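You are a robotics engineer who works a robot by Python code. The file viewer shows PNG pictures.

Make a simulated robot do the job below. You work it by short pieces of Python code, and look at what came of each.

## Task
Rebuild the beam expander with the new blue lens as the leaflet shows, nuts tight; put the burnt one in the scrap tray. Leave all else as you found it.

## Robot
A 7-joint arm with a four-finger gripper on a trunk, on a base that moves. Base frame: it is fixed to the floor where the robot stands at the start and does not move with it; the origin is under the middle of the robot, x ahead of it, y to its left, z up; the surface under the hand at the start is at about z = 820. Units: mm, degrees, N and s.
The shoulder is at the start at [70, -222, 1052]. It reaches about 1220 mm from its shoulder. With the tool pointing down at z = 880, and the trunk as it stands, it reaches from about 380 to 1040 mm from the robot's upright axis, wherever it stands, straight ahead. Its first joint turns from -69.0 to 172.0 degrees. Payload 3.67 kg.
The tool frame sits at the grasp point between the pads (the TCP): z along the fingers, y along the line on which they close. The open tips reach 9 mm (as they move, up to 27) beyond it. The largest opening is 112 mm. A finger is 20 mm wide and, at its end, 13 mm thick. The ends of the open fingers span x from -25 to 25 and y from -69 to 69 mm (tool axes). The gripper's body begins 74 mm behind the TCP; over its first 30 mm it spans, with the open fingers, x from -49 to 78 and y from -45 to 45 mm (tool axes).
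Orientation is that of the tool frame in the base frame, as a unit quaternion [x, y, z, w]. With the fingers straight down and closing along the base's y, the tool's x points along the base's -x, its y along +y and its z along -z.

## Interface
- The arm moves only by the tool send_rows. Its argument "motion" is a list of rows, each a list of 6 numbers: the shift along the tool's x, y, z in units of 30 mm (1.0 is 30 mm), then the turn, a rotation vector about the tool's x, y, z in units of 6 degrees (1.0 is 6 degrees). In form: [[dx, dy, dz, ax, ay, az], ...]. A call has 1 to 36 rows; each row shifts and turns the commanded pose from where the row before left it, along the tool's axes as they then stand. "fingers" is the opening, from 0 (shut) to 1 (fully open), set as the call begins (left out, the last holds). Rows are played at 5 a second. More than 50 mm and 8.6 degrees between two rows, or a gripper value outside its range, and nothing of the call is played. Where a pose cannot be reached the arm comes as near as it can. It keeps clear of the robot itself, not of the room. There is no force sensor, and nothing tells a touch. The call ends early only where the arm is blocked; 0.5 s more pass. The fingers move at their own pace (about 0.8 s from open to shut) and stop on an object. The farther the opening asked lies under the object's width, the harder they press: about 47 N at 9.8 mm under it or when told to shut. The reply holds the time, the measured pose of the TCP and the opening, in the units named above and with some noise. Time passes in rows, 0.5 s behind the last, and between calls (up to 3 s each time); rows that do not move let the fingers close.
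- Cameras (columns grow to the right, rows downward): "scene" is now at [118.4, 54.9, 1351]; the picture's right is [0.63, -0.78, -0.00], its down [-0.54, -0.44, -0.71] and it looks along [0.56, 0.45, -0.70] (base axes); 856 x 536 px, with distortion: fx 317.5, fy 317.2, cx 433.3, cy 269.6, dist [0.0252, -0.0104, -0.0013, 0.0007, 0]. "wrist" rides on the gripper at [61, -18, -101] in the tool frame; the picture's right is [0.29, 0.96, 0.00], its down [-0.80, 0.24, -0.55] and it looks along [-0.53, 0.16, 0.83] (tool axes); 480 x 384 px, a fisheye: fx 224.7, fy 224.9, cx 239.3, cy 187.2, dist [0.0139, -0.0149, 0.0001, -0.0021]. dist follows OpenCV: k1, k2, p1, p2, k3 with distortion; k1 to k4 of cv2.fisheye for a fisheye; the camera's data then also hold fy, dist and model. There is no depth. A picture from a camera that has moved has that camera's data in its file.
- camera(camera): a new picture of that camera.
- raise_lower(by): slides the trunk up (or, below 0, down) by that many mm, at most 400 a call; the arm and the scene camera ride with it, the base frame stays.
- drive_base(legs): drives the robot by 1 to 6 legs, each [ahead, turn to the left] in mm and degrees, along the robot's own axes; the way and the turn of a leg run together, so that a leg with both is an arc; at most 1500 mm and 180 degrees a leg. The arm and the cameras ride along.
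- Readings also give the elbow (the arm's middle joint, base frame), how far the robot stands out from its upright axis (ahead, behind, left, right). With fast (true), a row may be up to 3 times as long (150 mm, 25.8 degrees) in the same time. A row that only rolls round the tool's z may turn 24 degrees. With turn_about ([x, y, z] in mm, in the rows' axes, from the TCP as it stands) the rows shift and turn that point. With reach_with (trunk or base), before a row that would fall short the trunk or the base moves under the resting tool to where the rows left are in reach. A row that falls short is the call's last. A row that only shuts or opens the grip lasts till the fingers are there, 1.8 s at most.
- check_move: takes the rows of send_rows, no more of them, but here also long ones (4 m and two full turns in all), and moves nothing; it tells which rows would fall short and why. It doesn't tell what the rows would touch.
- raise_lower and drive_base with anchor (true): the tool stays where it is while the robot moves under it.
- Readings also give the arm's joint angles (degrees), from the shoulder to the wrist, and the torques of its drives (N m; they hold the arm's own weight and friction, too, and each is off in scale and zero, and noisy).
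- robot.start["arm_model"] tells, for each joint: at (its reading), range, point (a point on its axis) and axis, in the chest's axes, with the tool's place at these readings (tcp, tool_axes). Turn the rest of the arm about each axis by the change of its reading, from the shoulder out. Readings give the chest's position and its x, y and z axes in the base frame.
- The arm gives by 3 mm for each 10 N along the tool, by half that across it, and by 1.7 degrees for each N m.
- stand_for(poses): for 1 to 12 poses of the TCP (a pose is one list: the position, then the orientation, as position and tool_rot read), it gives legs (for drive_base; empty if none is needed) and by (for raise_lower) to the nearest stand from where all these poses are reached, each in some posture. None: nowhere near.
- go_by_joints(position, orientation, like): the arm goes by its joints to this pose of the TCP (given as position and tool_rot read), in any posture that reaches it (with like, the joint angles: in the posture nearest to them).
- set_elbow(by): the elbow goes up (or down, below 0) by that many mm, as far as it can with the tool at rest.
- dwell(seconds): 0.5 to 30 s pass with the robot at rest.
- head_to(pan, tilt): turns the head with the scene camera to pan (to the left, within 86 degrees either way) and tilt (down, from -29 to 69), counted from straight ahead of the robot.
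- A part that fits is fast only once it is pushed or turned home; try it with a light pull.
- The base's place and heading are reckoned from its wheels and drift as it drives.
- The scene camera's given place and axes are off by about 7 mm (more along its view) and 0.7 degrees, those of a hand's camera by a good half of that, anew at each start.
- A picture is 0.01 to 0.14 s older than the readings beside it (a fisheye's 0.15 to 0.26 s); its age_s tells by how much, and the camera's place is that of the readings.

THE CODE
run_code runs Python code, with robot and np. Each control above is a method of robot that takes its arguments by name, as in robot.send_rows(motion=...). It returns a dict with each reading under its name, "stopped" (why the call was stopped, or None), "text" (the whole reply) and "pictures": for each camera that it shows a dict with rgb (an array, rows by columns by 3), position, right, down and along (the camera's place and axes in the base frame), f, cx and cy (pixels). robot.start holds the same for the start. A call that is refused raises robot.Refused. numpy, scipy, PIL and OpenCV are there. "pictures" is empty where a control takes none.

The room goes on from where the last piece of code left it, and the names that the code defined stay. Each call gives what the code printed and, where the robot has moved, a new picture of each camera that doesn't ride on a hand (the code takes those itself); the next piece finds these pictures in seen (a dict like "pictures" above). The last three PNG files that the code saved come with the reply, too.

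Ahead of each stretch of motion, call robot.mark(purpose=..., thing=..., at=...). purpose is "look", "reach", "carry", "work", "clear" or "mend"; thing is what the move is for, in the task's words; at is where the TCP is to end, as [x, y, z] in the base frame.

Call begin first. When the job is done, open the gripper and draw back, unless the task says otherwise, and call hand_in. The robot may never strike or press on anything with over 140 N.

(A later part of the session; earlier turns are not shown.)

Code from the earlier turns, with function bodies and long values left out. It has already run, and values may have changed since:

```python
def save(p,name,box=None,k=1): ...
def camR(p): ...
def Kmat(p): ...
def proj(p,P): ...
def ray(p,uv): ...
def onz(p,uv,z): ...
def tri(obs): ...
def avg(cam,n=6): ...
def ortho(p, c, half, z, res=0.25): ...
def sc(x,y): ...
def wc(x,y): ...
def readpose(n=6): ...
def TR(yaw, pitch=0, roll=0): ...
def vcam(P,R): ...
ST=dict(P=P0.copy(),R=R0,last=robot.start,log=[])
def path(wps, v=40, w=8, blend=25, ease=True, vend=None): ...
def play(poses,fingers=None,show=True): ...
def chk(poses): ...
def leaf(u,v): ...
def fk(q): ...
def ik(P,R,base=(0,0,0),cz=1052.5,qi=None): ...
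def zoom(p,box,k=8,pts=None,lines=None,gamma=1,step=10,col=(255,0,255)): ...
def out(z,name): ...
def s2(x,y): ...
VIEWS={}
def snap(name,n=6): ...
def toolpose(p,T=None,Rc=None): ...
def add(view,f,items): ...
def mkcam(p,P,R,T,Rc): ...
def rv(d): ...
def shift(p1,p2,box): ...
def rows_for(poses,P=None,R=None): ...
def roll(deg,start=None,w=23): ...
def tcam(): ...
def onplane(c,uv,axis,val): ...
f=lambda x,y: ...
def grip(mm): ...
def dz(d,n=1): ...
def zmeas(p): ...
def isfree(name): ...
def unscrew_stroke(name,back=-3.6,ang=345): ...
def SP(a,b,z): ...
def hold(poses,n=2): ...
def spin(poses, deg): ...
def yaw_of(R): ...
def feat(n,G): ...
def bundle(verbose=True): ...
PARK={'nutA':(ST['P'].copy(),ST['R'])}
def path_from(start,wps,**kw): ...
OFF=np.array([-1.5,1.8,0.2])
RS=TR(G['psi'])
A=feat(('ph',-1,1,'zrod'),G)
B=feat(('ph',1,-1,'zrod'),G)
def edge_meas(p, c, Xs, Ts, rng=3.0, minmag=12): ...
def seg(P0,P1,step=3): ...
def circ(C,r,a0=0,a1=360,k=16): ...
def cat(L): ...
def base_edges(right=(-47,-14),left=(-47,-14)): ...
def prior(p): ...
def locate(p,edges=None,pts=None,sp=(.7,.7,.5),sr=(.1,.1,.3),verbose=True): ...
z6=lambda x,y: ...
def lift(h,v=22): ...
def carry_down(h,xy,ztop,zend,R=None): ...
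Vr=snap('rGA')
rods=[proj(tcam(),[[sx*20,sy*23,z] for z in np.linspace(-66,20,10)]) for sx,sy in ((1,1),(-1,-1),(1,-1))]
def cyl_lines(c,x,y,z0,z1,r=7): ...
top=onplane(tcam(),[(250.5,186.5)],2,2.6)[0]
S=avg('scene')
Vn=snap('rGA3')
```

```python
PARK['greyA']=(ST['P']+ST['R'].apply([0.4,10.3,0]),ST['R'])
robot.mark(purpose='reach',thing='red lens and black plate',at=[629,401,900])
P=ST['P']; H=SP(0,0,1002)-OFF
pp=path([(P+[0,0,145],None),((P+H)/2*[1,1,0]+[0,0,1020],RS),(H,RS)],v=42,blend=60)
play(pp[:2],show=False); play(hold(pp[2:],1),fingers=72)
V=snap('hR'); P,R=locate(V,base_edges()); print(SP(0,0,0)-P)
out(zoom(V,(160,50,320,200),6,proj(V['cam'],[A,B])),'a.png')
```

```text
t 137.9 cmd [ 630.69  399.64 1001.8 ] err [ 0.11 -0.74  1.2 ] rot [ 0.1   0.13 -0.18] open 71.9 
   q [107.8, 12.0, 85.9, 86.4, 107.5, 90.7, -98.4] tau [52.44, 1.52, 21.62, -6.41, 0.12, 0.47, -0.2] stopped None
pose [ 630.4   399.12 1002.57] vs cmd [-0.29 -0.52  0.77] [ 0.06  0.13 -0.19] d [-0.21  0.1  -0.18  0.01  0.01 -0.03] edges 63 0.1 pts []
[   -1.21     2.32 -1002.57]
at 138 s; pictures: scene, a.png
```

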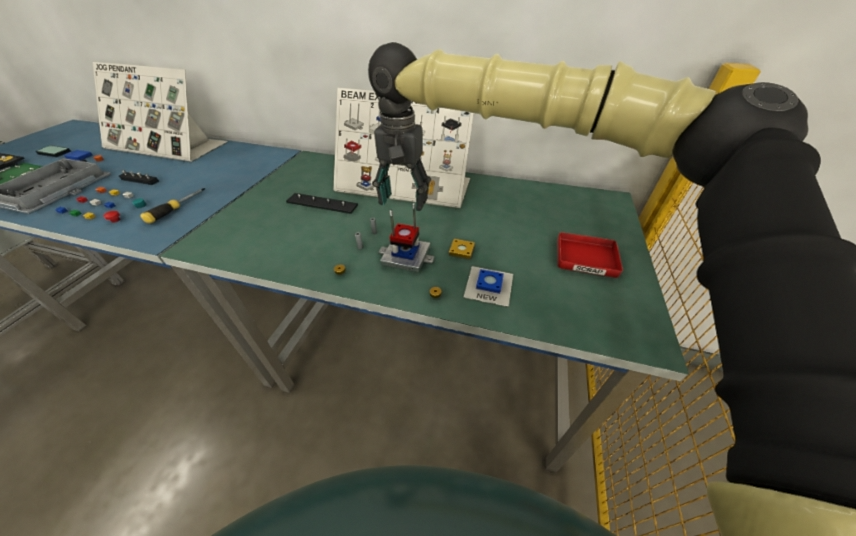

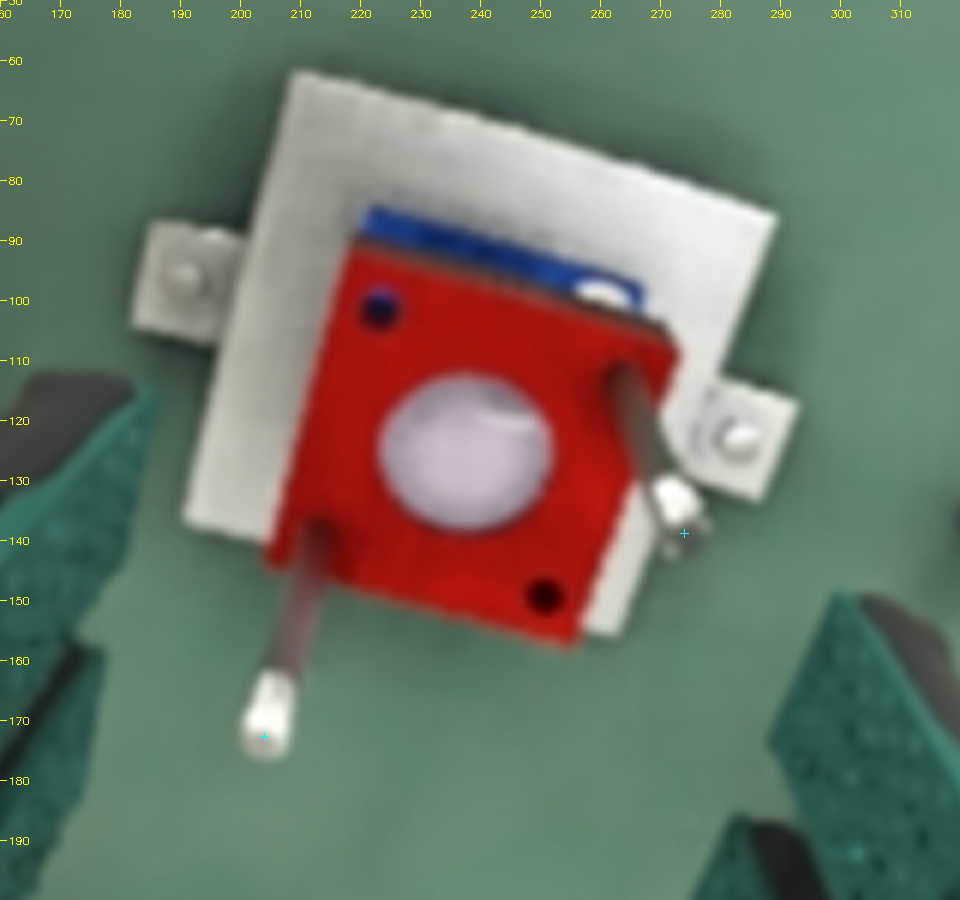

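```python
PR=np.r_[ST['P'][:2]+[-0.7,1.5],898.3]
play(path([(PR,None)],v=28)); 
r=grip(0)
V=snap('gR'); P,R=locate(V,base_edges(right=(-47,-25),left=(-47,-25))); print(SP(0,0,0)-P)
out(zoom(V,(150,50,350,300),4.5,proj(V['cam'],[A,B])),'a.png')
S=avg('scene'); out(zoom(S,(360,170,450,280),9,gamma=.7),'c.png')
```

```text
t 139.5 cmd [629.99 401.14 898.3 ] err [-1.99  1.66  0.2 ] rot [ 0.1   0.13 -0.18] open 71.9 
   q [102.1, 12.0, 82.2, 89.0, 102.1, 85.1, -96.7] tau [53.1, 2.42, 22.05, -4.23, 0.07, 0.39, -0.12] stopped None
t 140.5 grip err [-1.79  1.46  0.2 ] open 56.3 tau [53.17, -0.44, 22.5, -4.65, 0.05, -0.37, -0.1] None
pose [628.37 402.03 899.66] vs cmd [-1.62  0.89  1.36] [-0.41  0.08 -0.14] d [ 0.28 -0.91  0.47 -0.01  0.    0.06] edges 52 0.12 pts []
[   0.82   -0.59 -899.66]
at 141 s; pictures: scene, a.png, c.png
```

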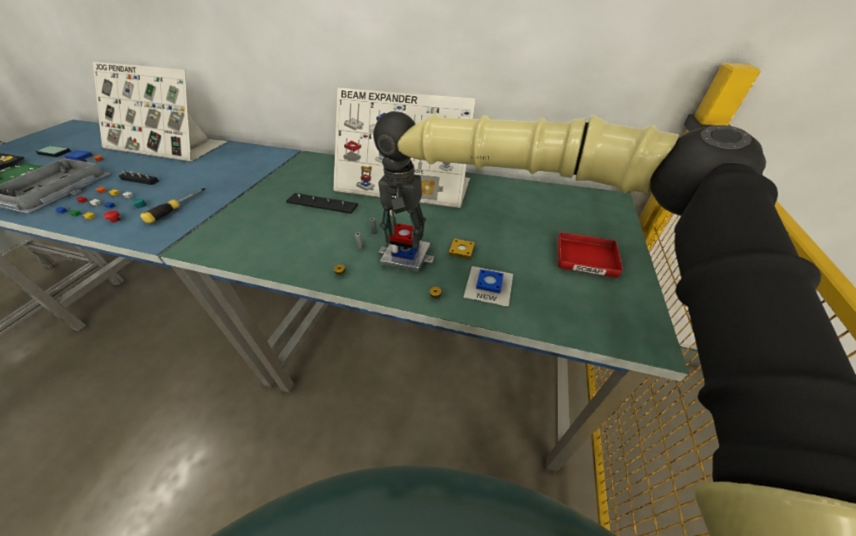

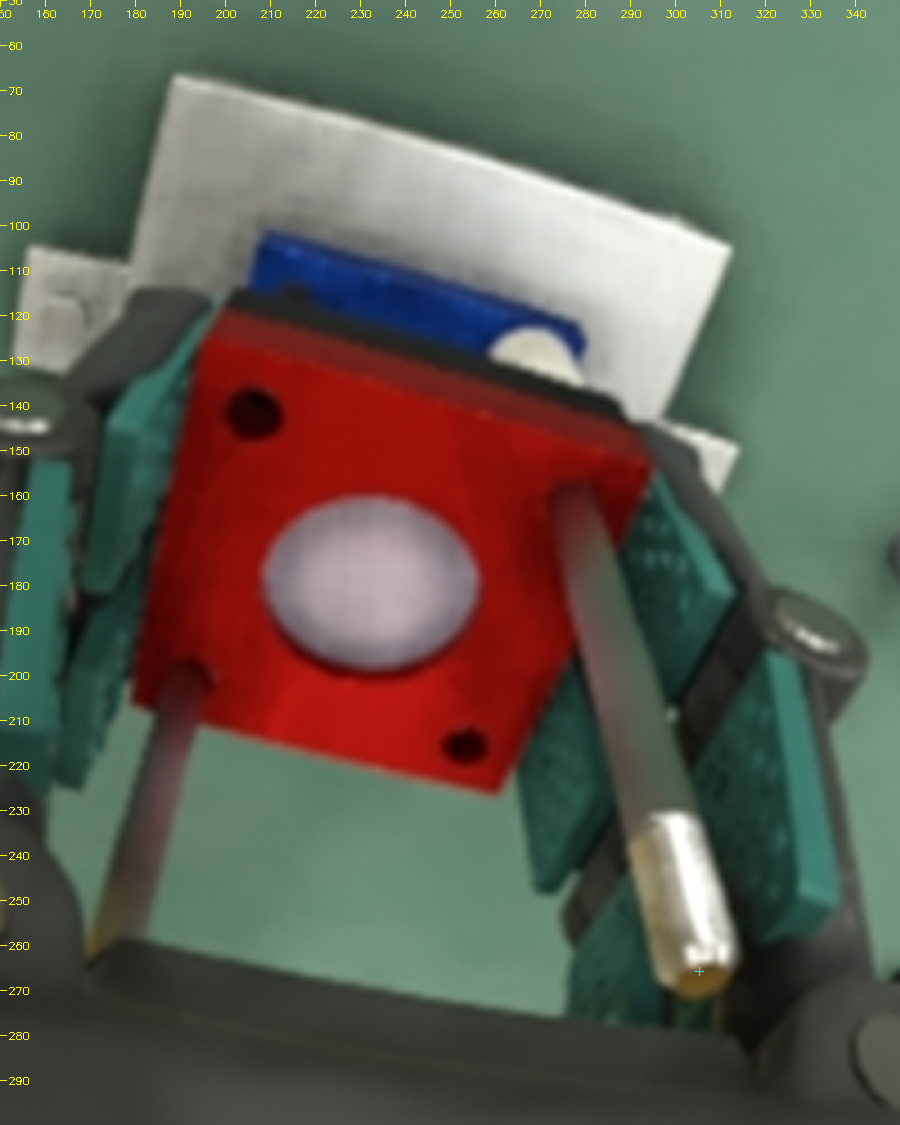

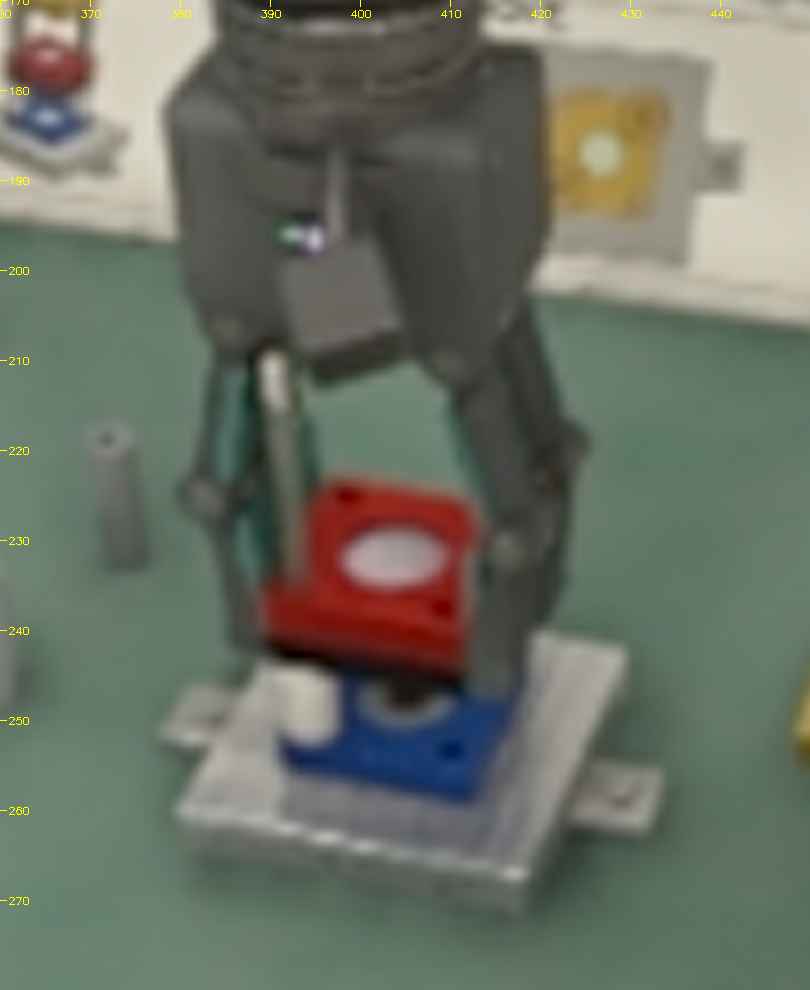

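```python
robot.mark(purpose='carry',thing='red lens and black plate',at=[740,185,847])
pp=lift(70,18); pp=[(P+[0.2,-0.6,0],R) for P,R in pp]
play(hold(pp,1))
V=snap('lR'); P,R=locate(V,base_edges(right=(-47,-14),left=(-47,-14))); print(SP(0,0,0)-P)
out(np.hstack([zoom(VIEWS['gR'],(170,90,310,240),4.5),zoom(V,(170,90,310,240),4.5)]),'a.png')
S=avg('scene'); out(zoom(S,(360,170,450,280),9,gamma=.7),'c.png')
```

```text
t 142.5 cmd [630.19 400.54 968.3 ] err [-2.09  1.06  0.8 ] rot [-0.37  0.19 -0.29] open 56.3 
   q [106.1, 11.7, 84.6, 87.1, 106.0, 89.1, -97.8] tau [54.85, 1.31, 23.1, -5.91, 0.22, -0.26, -0.15] stopped None
pose [629.16 402.01 969.47] vs cmd [-1.03  1.48  1.17] [-0.44  0.15 -0.13] d [ 0.71  0.82  0.19  0.03 -0.02  0.1 ] edges 63 0.11 pts []
[   0.03   -0.58 -969.47]
at 142 s; pictures: scene, a.png, c.png
```

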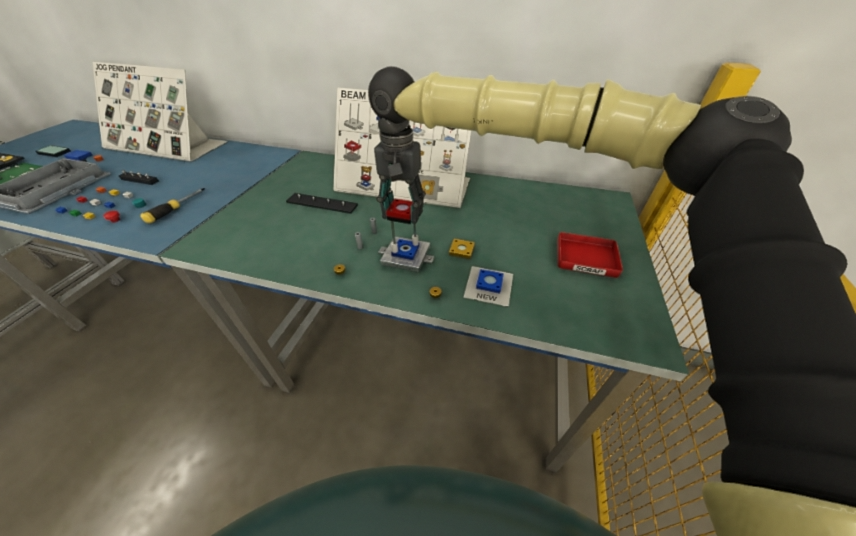

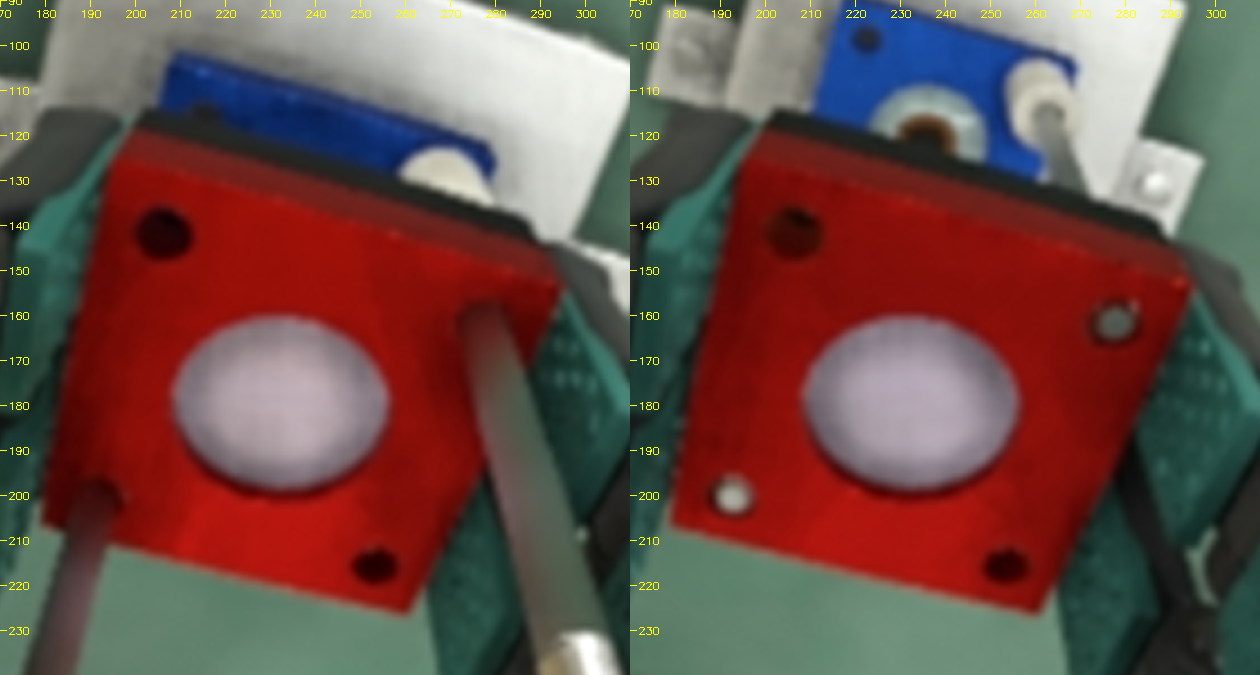

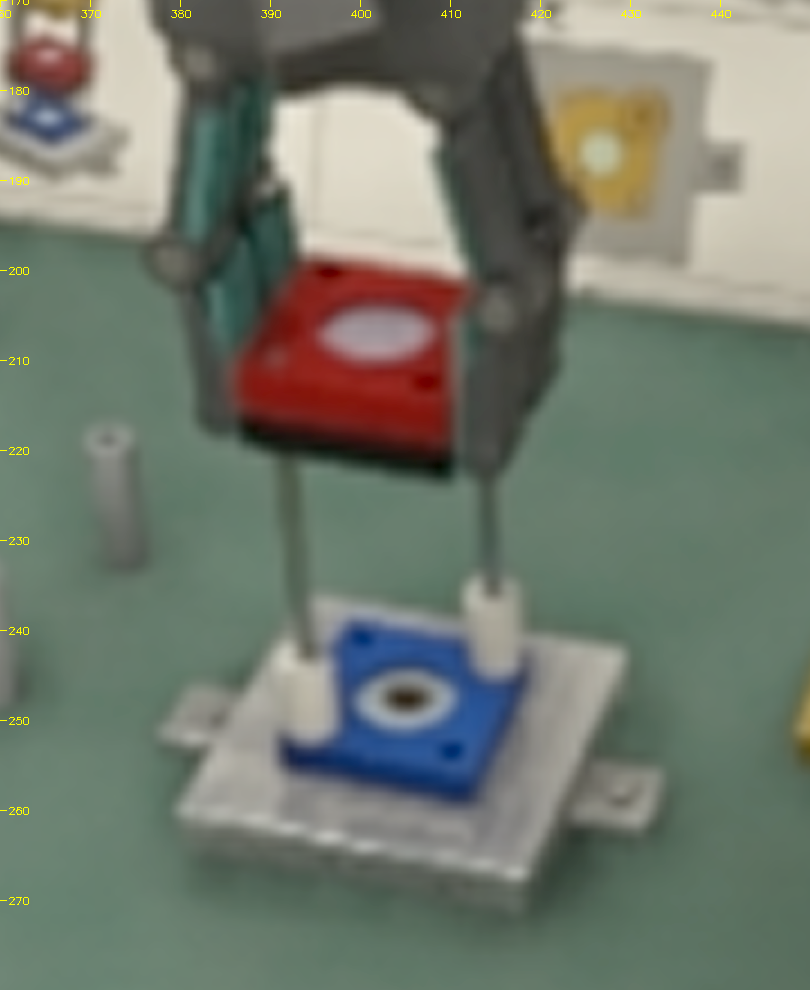

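```python
PK=SP(60,-235,0); print(PK)
pp=carry_down(34,PK,1010,845.0); print(chk(pp)); play(hold(pp,1))
V=snap('pR'); print(zmeas(V)); save(V,'w.png',k=2)
```

```text
[739.35 185.36   0.  ]
every row is in reach
t 146.6 cmd [739.35 185.36 845.  ] err [-1.45  1.94  2.5 ] rot [-0.01  0.11 -0.18] open 56.3 
   q [99.2, 34.9, 79.6, 99.6, 96.7, 84.0, -108.7] tau [50.09, -2.2, 21.78, -3.27, -0.11, 0.5, -0.23] stopped None
[735.71 187.22 846.87]
at 147 s; pictures: scene, w.png
```

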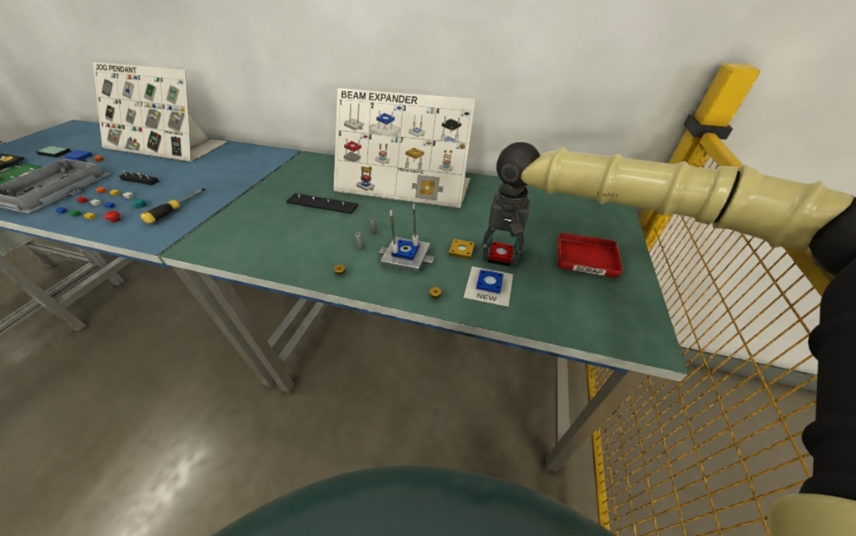

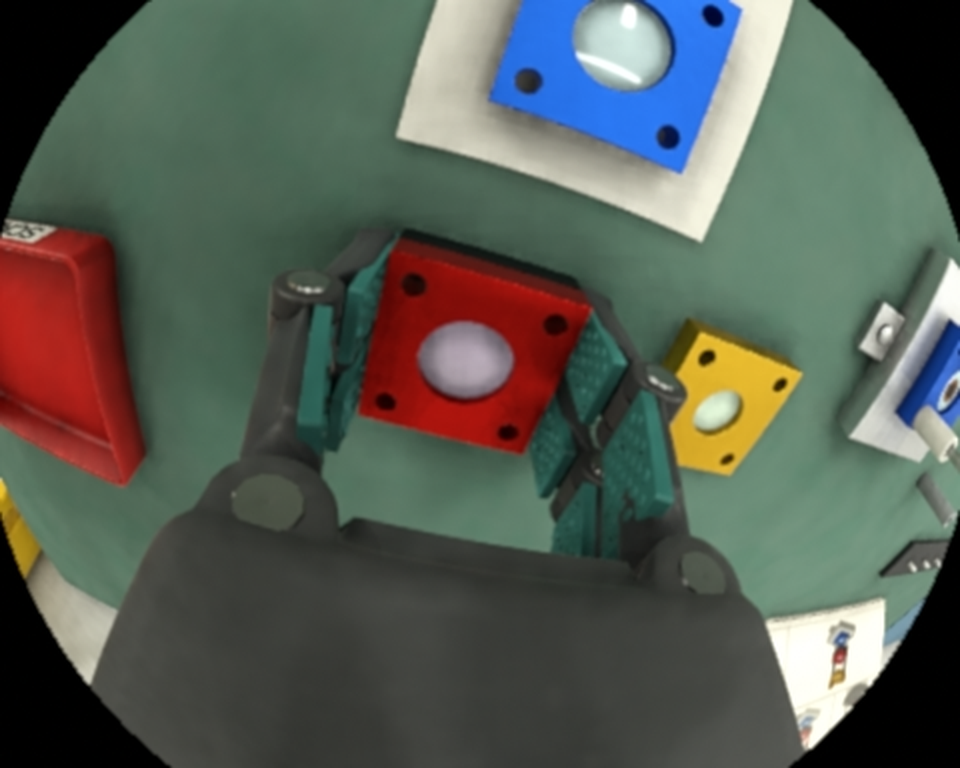

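```python
print('tips at 9 mm',onplane(tcam(),[(253,131.3)],1,4.5),onplane(tcam(),[(253,131.3)],0,24.3))
PARK['red']=(ST['P']+[0,0,1.2],ST['R'])
robot.mark(purpose='clear',thing='red lens and black plate',at=[739,185,900])
grip(72)
Vr=snap('rR')
OFF=np.array([-1.6,1.4,0.8])
robot.mark(purpose='reach',thing='far white spacer',at=[653,386,891])
P=ST['P']; H=np.r_[B[:2],1002]-OFF
pp=path([(P+[0,0,165],None),((P+H)/2*[1,1,0]+[0,0,1022],RS),(H,RS)],v=42,blend=60)
play(pp[:3],show=False); play(hold(pp[3:],1),fingers=28)
V=snap('hWB'); P,R=locate(V,base_edges()); print(B-P)
out(np.hstack([zoom(Vr,(170,90,310,240),4),zoom(V,(200,40,340,190),4,proj(V['cam'],[A,B]))]),'a.png')
```

```text
tips at 9 mm [[25.87  4.5  22.93]] [[24.3   5.32 27.93]]
t 147.5 grip err [-1.35  2.14  0.7 ] open 72.5 tau [50.11, -2.27, 22.5, -2.9, 0.14, 0.39, -0.1] None
t 151.7 cmd [ 654.56  385.   1001.2 ] err [-2.36 -1.3   1.6 ] rot [ 0.1   0.13 -0.29] open 27.8 
   q [107.6, 13.6, 85.5, 85.7, 107.0, 91.0, -100.6] tau [51.73, 1.51, 20.69, -6.0, -0.06, 0.32, -0.14] stopped None
pose [ 652.84  384.94 1002.85] vs cmd [-1.72 -0.07  1.65] [ 0.03  0.   -0.22] d [ 0.39  0.77 -0.2   0.03 -0.03  0.05] edges 63 0.09 pts []
[  0.12   1.47 -37.84]
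at 152 s; pictures: scene, a.png
```

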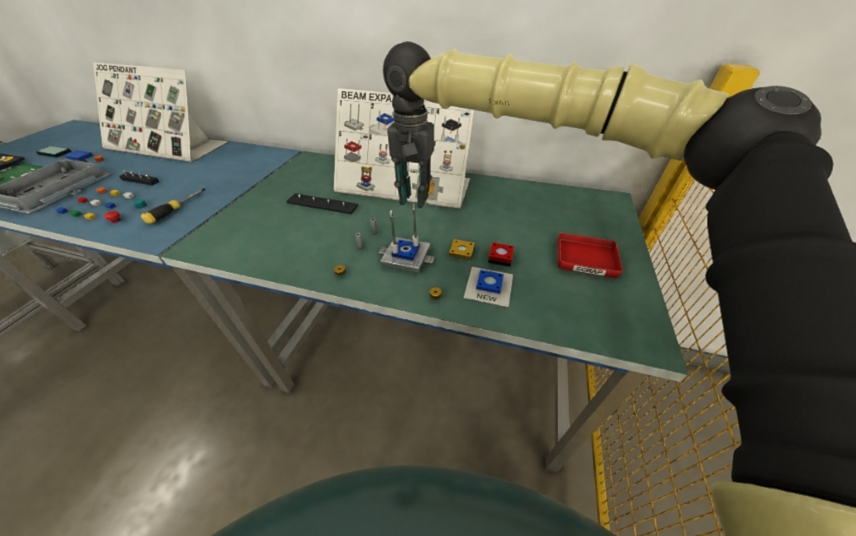

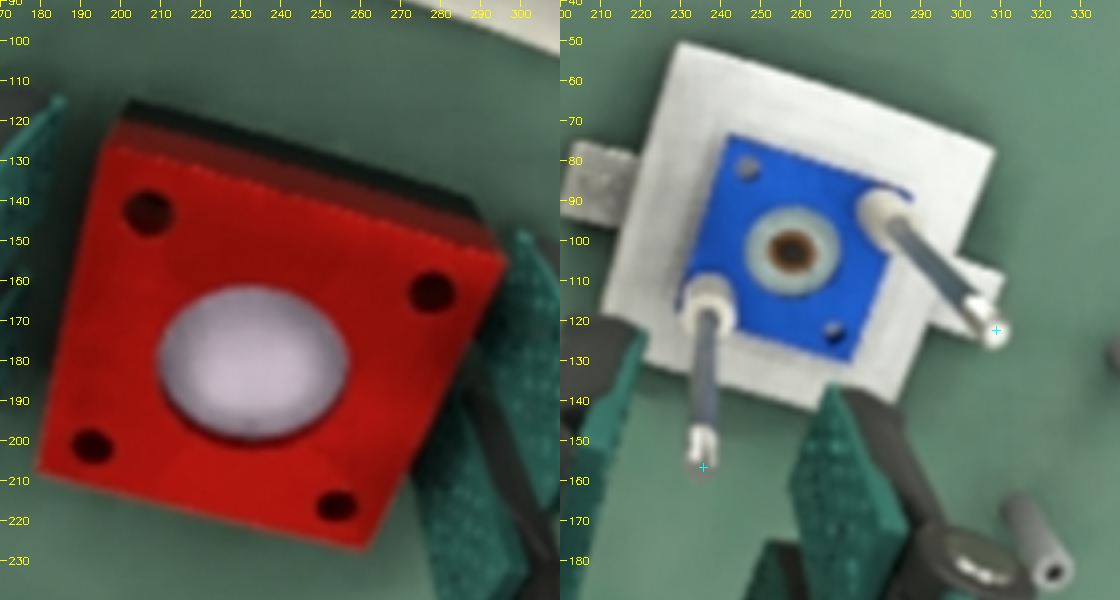

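```python
PW=np.array([654.6,385.3,890.3])
pp=path([(PW+[0,0,6],None)],v=30)+[(PW+[0,0,2],RS),(PW,RS)]
play(pp)
r=grip(5.5)
V=snap('gWB'); P,R=locate(V,base_edges(right=(-47,-25),left=(-47,-25))); print(B-P)
out(zoom(V,(180,60,340,290),4.5,None,[proj(tcam(),[[0,0,z] for z in (-74,-40,2,27,47)])]),'a.png')
S=avg('scene'); out(zoom(S,(360,170,450,280),9,gamma=.7),'c.png')
```

```text
t 153.6 cmd [654.6 385.3 890.3] err [-2.   1.5  2.8] rot [ 0.22  0.14 -0.29] open 27.8 
   q [101.7, 13.8, 81.7, 88.4, 101.5, 84.9, -99.0] tau [49.61, 0.79, 18.93, -4.05, -0.11, 0.55, -0.16] stopped None
t 154.4 grip err [-2.1  1.2  2.8] open 9.7 tau [49.96, 3.02, 19.14, -4.62, -0.24, 0.72, -0.12] None
pose [653.13 385.95 893.89] vs cmd [-1.47  0.65  3.59] [-0.16 -0.02  0.11] d [ 0.5  -0.36  0.53  0.    0.01  0.  ] edges 52 0.09 pts []
[-0.17  0.45 71.12]
at 154 s; pictures: scene, a.png, c.png
```

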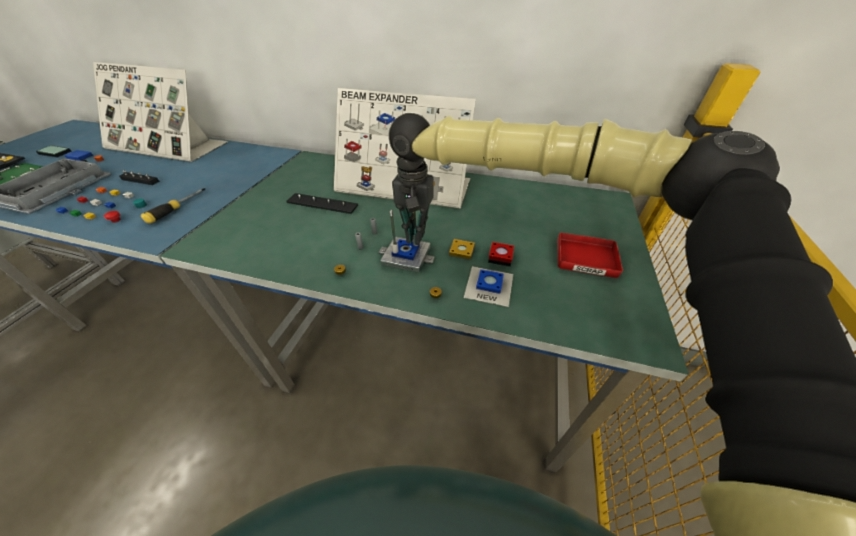

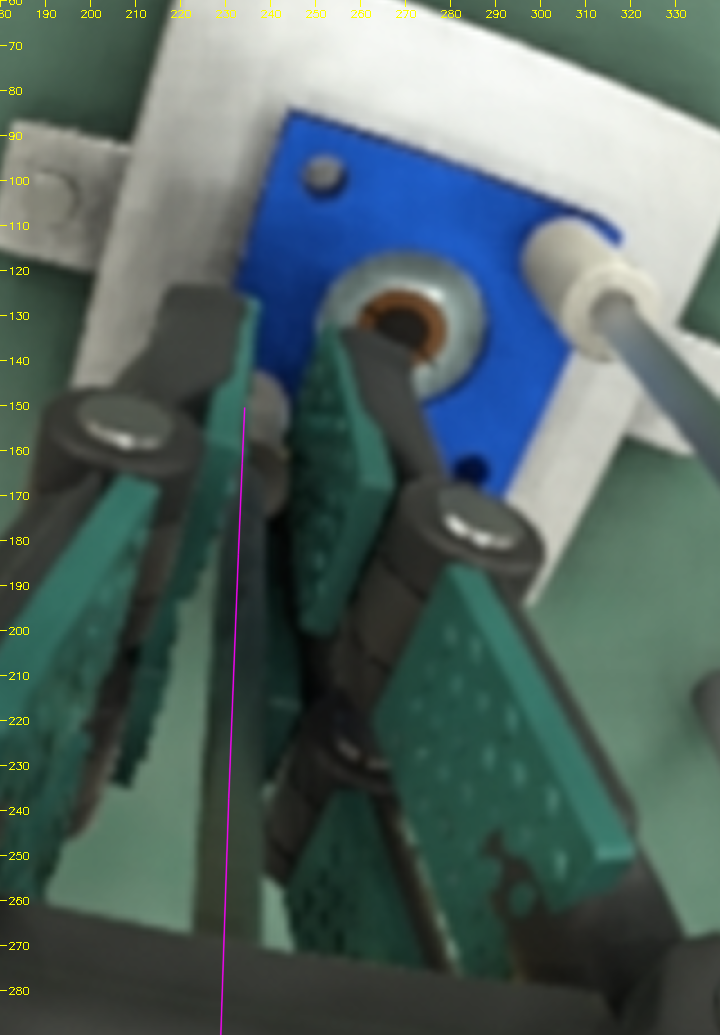

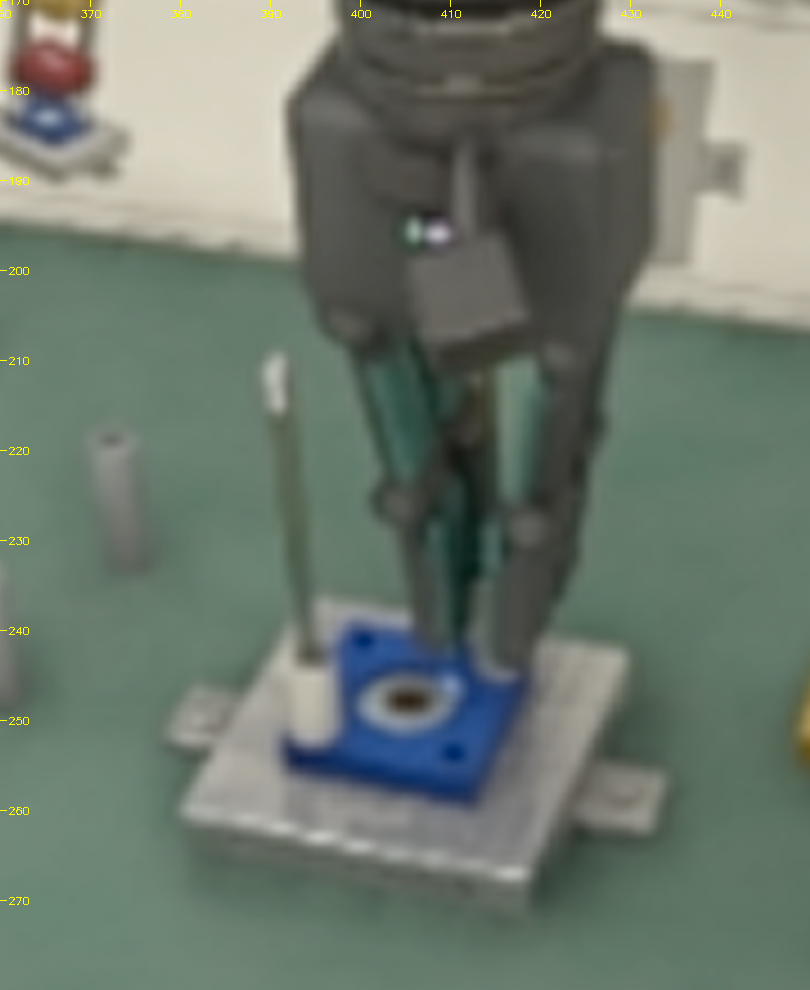

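```python
robot.mark(purpose='carry',thing='far white spacer',at=[600,585,867])
play(hold(lift(85,20),1))
V=snap('lWB'); P,R=locate(V,base_edges()); print(B-P)
out(np.hstack([zoom(VIEWS['gWB'],(205,110,285,210),7,gamma=.7),zoom(V,(205,110,285,210),7,gamma=.7)]),'a.png')
S=avg('scene'); out(zoom(S,(360,170,450,280),9,gamma=.7),'c.png')
```

```text
t 156.1 cmd [654.6 385.3 975.3] err [-2.3  1.   0.7] rot [0.11 0.01 0.05] open 9.3 
   q [106.3, 13.6, 84.5, 86.5, 105.9, 89.4, -100.5] tau [53.75, 1.99, 21.59, -5.46, 0.16, 0.51, -0.2] stopped None
pose [653.   386.13 976.77] vs cmd [-1.6   0.83  1.47] [ 0.05 -0.06  0.05] d [ 1.01 -0.49  0.67 -0.01 -0.01 -0.02] edges 63 0.1 pts []
[ -0.05   0.27 -11.77]
at 156 s; pictures: scene, a.png, c.png
```

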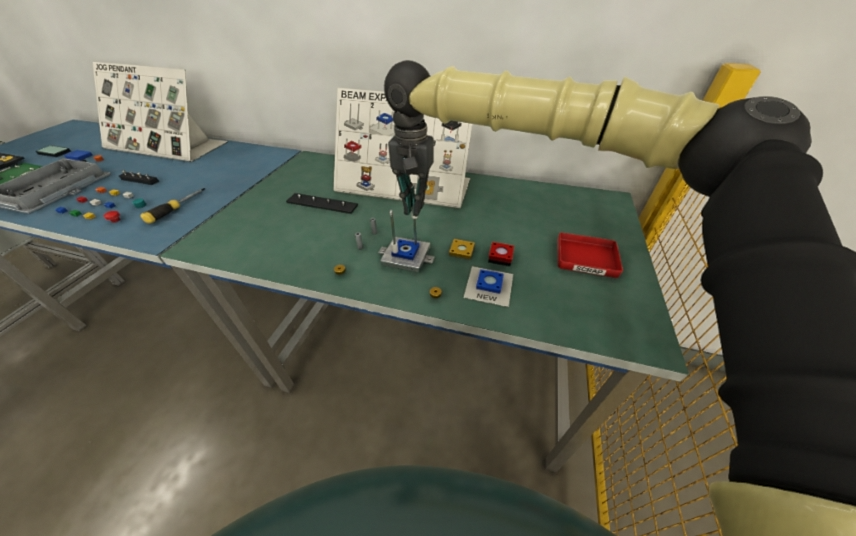

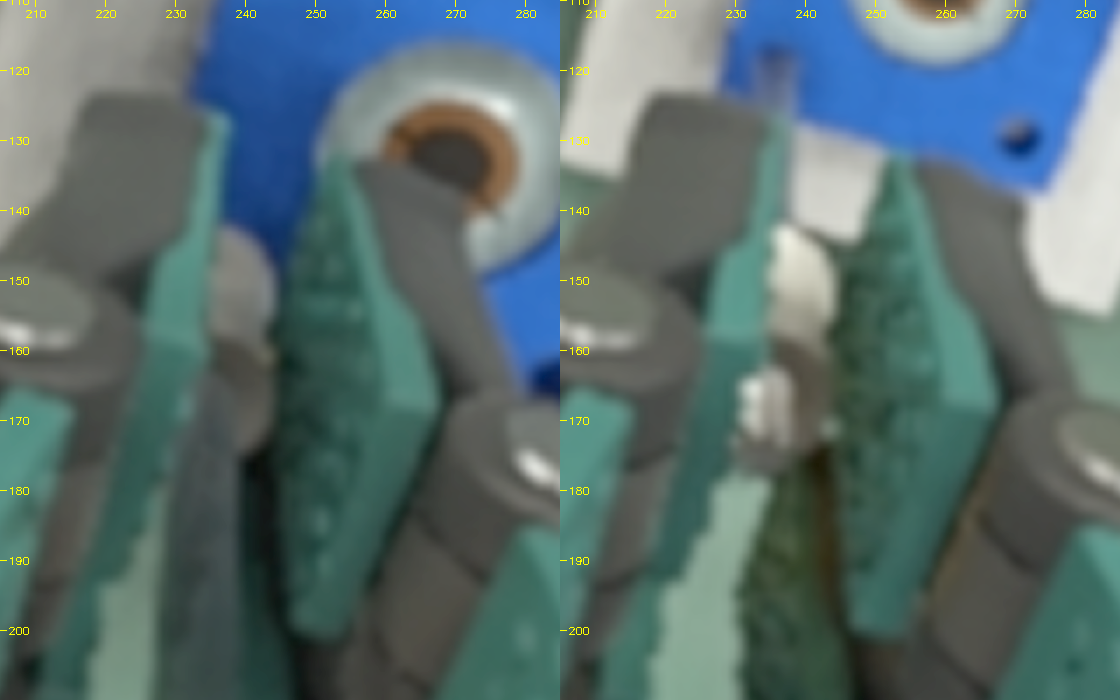

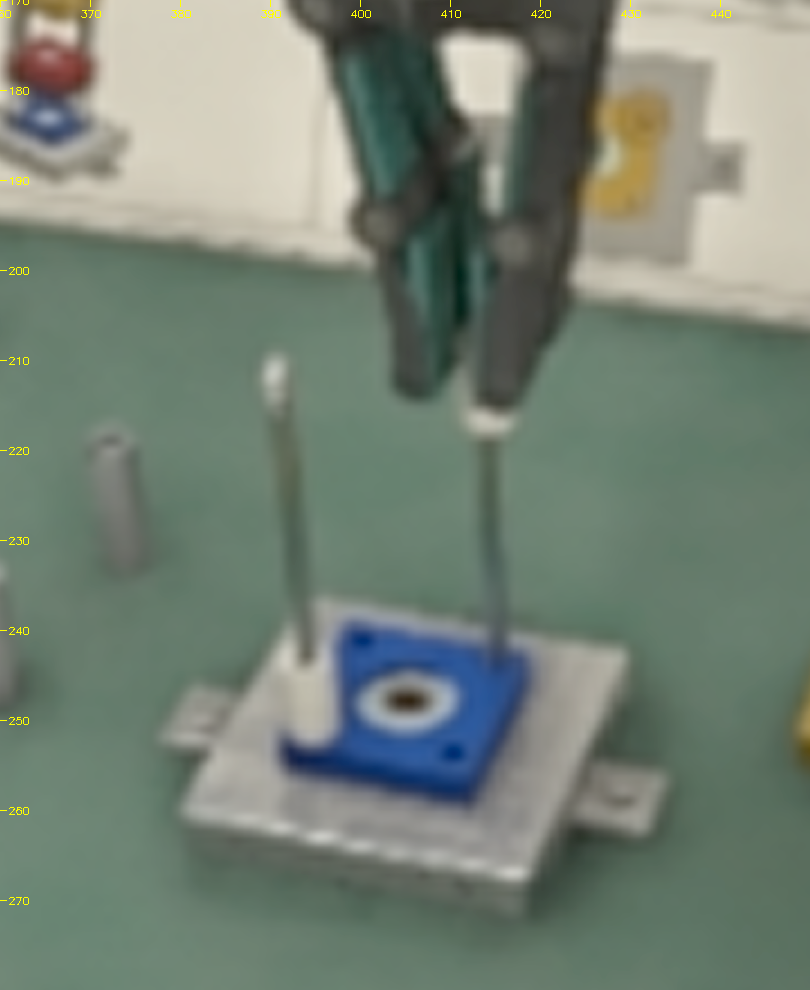

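```python
PK=SP(25,195,0); print(PK)
pp=carry_down(44,PK,1030,865.6); print(chk(pp)); play(hold(pp,1))
V=snap('pWB'); print(zmeas(V))
grip(16); Vr=snap('rWB')
ax=[proj(tcam(),[[0,0,z] for z in (22.5,48.4)])]
out(np.hstack([zoom(V,(205,110,285,210),7,None,ax,gamma=.7),zoom(Vr,(205,110,285,210),7,None,ax,gamma=.7)]),'a.png')
```

```text
[610.73 597.17   0.  ]
every row is in reach
t 160.2 cmd [610.73 597.17 865.6 ] err [-3.23  1.63  1.2 ] rot [-0.    0.    0.05] open 9.3 
   q [98.3, -11.7, 81.0, 57.8, 102.6, 85.4, -104.2] tau [54.74, 4.07, 18.68, -5.13, -0.01, 0.43, -0.09] stopped None
[608.99 598.17 865.69]
t 160.8 grip err [-2.53  0.73  0.8 ] open 16.5 tau [54.74, 3.51, 18.47, -4.39, 0.09, 0.39, -0.09] None
at 161 s; pictures: scene, a.png
```

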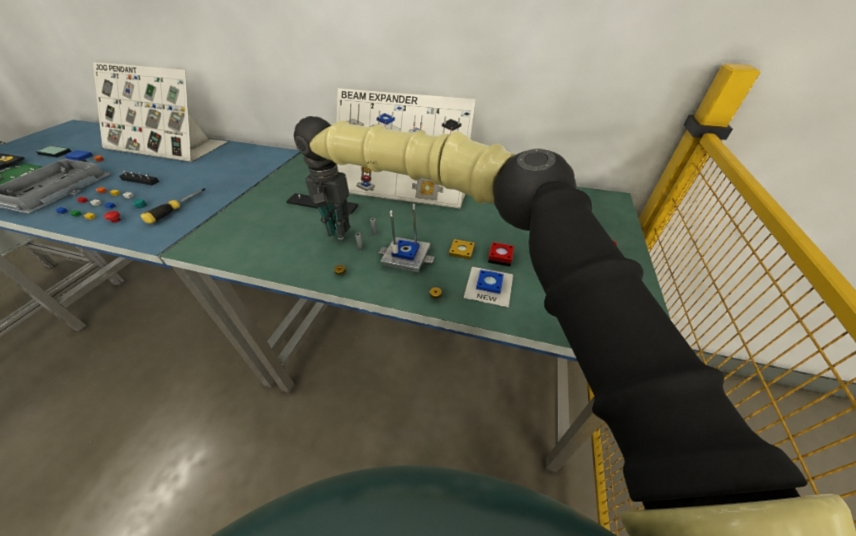

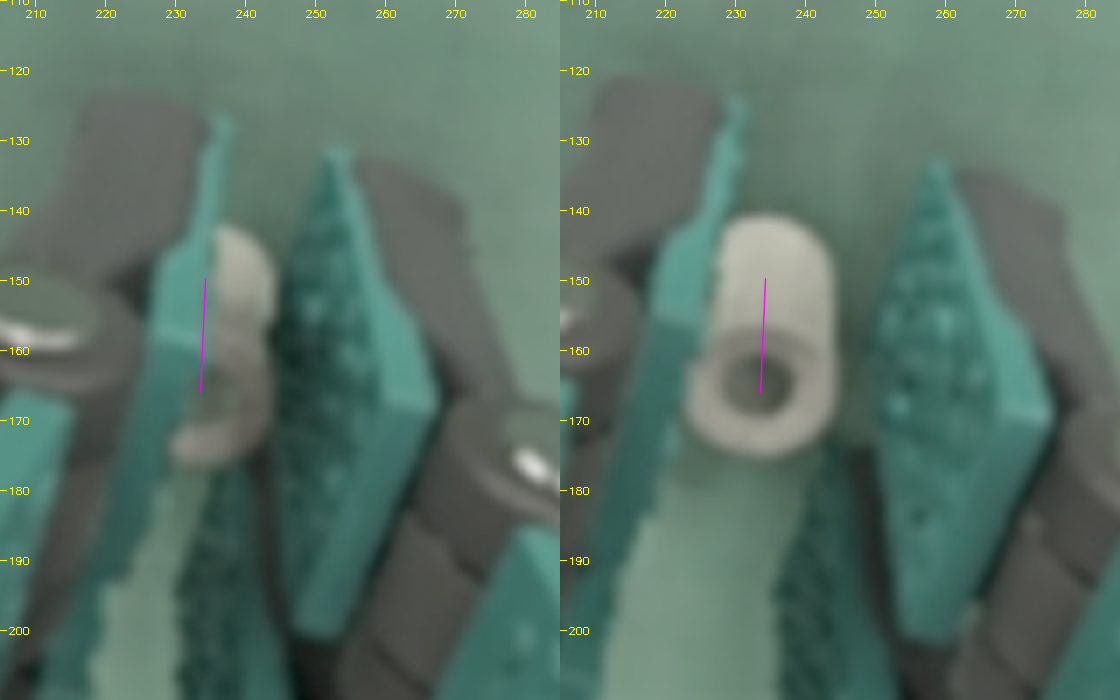

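```python
PARK['whiteB']=(ST['P'].copy(),ST['R'])
robot.mark(purpose='reach',thing='near white spacer',at=[605,416,893])
P=ST['P']; PW=np.array([607.1,415.7,892.0]); H=np.r_[PW[:2],1000]
pp=path([(P+[0,0,145],None),((P+H)/2*[1,1,0]+[0,0,1025],RS),(H+[0,0,20],RS),(H-[0,0,10],RS)],v=40,blend=40)
play(hold(pp,1),fingers=28)
V=snap('hWA'); P,R=locate(V,base_edges()); d=A-P; print(d)
PW[:2]+=np.clip(d[:2],-2,2)*0.6
pp=path([(PW+[0,0,6],None)],v=30)+[(PW+[0,0,2],RS),(PW,RS)]
play(pp)
r=grip(5.5)
V=snap('gWA'); P,R=locate(V,base_edges(right=(-47,-25),left=(-47,-25))); print(A-P)
out(zoom(V,(180,100,300,240),6,None,ax,gamma=.7),'a.png')
```

```text
t 163.8 cmd [607.1 415.7 990. ] err [-0.3 -0.2  0.5] rot [-0.    0.    0.05] open 28.5 
   q [107.1, 10.1, 86.0, 87.2, 106.9, 90.0, -96.0] tau [51.35, 2.43, 21.72, -5.95, 0.03, 0.39, -0.13] stopped None
pose [606.52 415.76 991.77] vs cmd [-0.58  0.06  1.77] [-0.06 -0.01 -0.03] d [ 0.55 -0.09  0.76 -0.01 -0.02 -0.  ] edges 63 0.16 pts []
[ -1.11   0.72 -26.76]
t 165.8 cmd [606.43 416.13 892.  ] err [-1.43  1.07  1.2 ] rot [-0.11 -0.01  0.05] open 28.5 
   q [102.2, 10.1, 81.8, 89.7, 102.1, 84.2, -94.4] tau [52.52, 2.33, 21.3, -4.19, -0.09, 0.27, -0.12] stopped None
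t 166.6 grip err [-0.23 -0.03  0.5 ] open 9.4 tau [51.84, 2.35, 21.78, -4.36, 0.14, 0.42, -0.17] None
pose [605.18 416.25 893.93] vs cmd [-1.25  0.12  1.93] [-0.11  0.03  0.02] d [-0.66 -0.61  1.03 -0.02  0.01 -0.02] edges 50 0.08 pts []
[ 0.23  0.22 71.08]
at 167 s; pictures: scene, a.png
```

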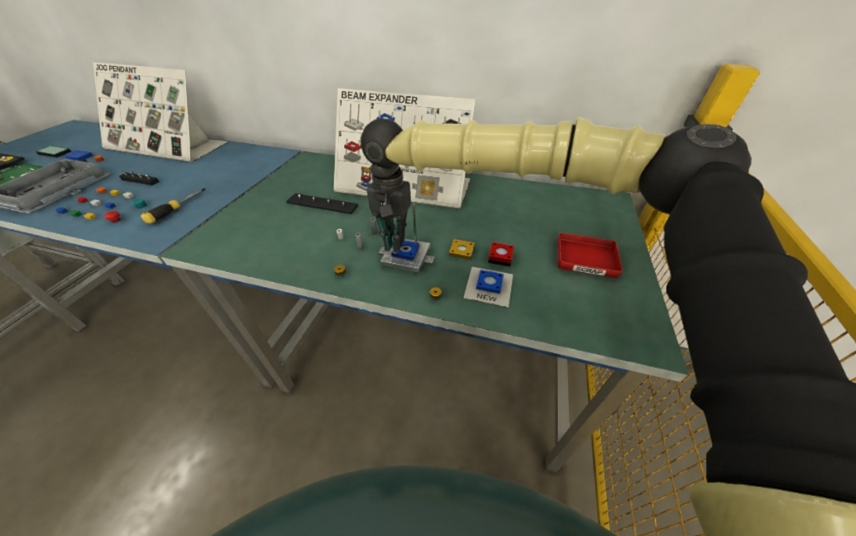

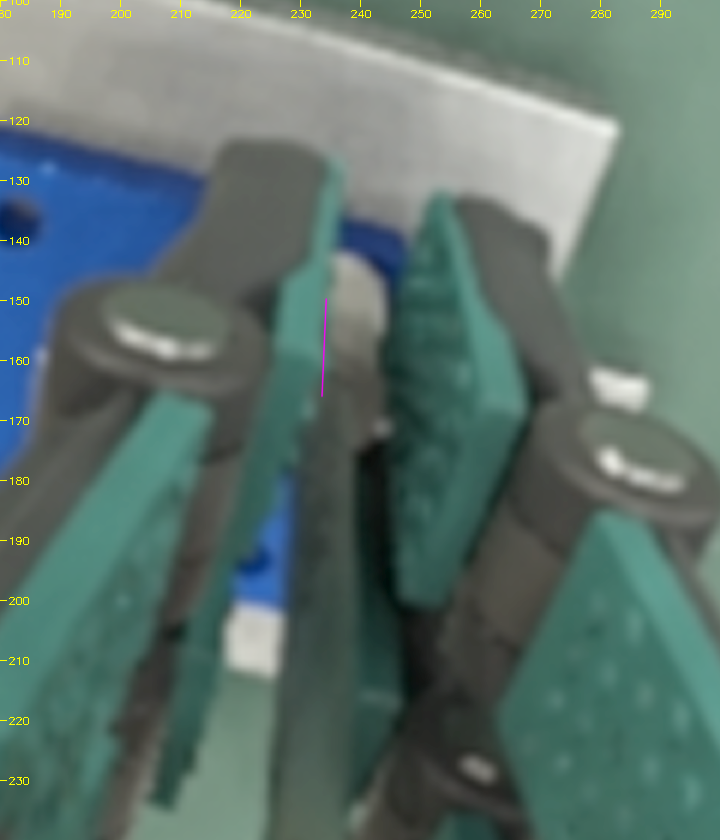

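```python
PK=SP(-45,190,0); print(PK)
robot.mark(purpose='carry',thing='near white spacer',at=[*PK[:2].round(),866])
pp=carry_down(128,PK,1030,864.8); print(len(pp),chk(pp)); play(hold(pp,1))
V=snap('pWA'); print(zmeas(V))
grip(16); Vr=snap('rWA')
out(np.hstack([zoom(V,(205,110,285,210),7,None,ax,gamma=.7),zoom(Vr,(205,110,285,210),7,None,ax,gamma=.7)]),'a.png')
save(Vr,'w.png',k=2)
```

```text
[543.54 576.91   0.  ]
21 every row is in reach
t 171.3 cmd [543.54 576.91 864.8 ] err [-2.14  1.99  1.2 ] rot [-0.11 -0.01  0.05] open 9.3 
   q [100.0, -9.2, 80.9, 70.0, 103.1, 83.5, -94.9] tau [53.11, 3.95, 20.36, -5.12, 0.04, 0.46, -0.17] stopped None
[540.77 579.96 867.65]
t 171.8 grip err [0.86 1.29 0.4 ] open 15.9 tau [51.95, 3.97, 20.47, -4.99, 0.05, 0.42, -0.1] None
at 172 s; pictures: scene, a.png, w.png
```

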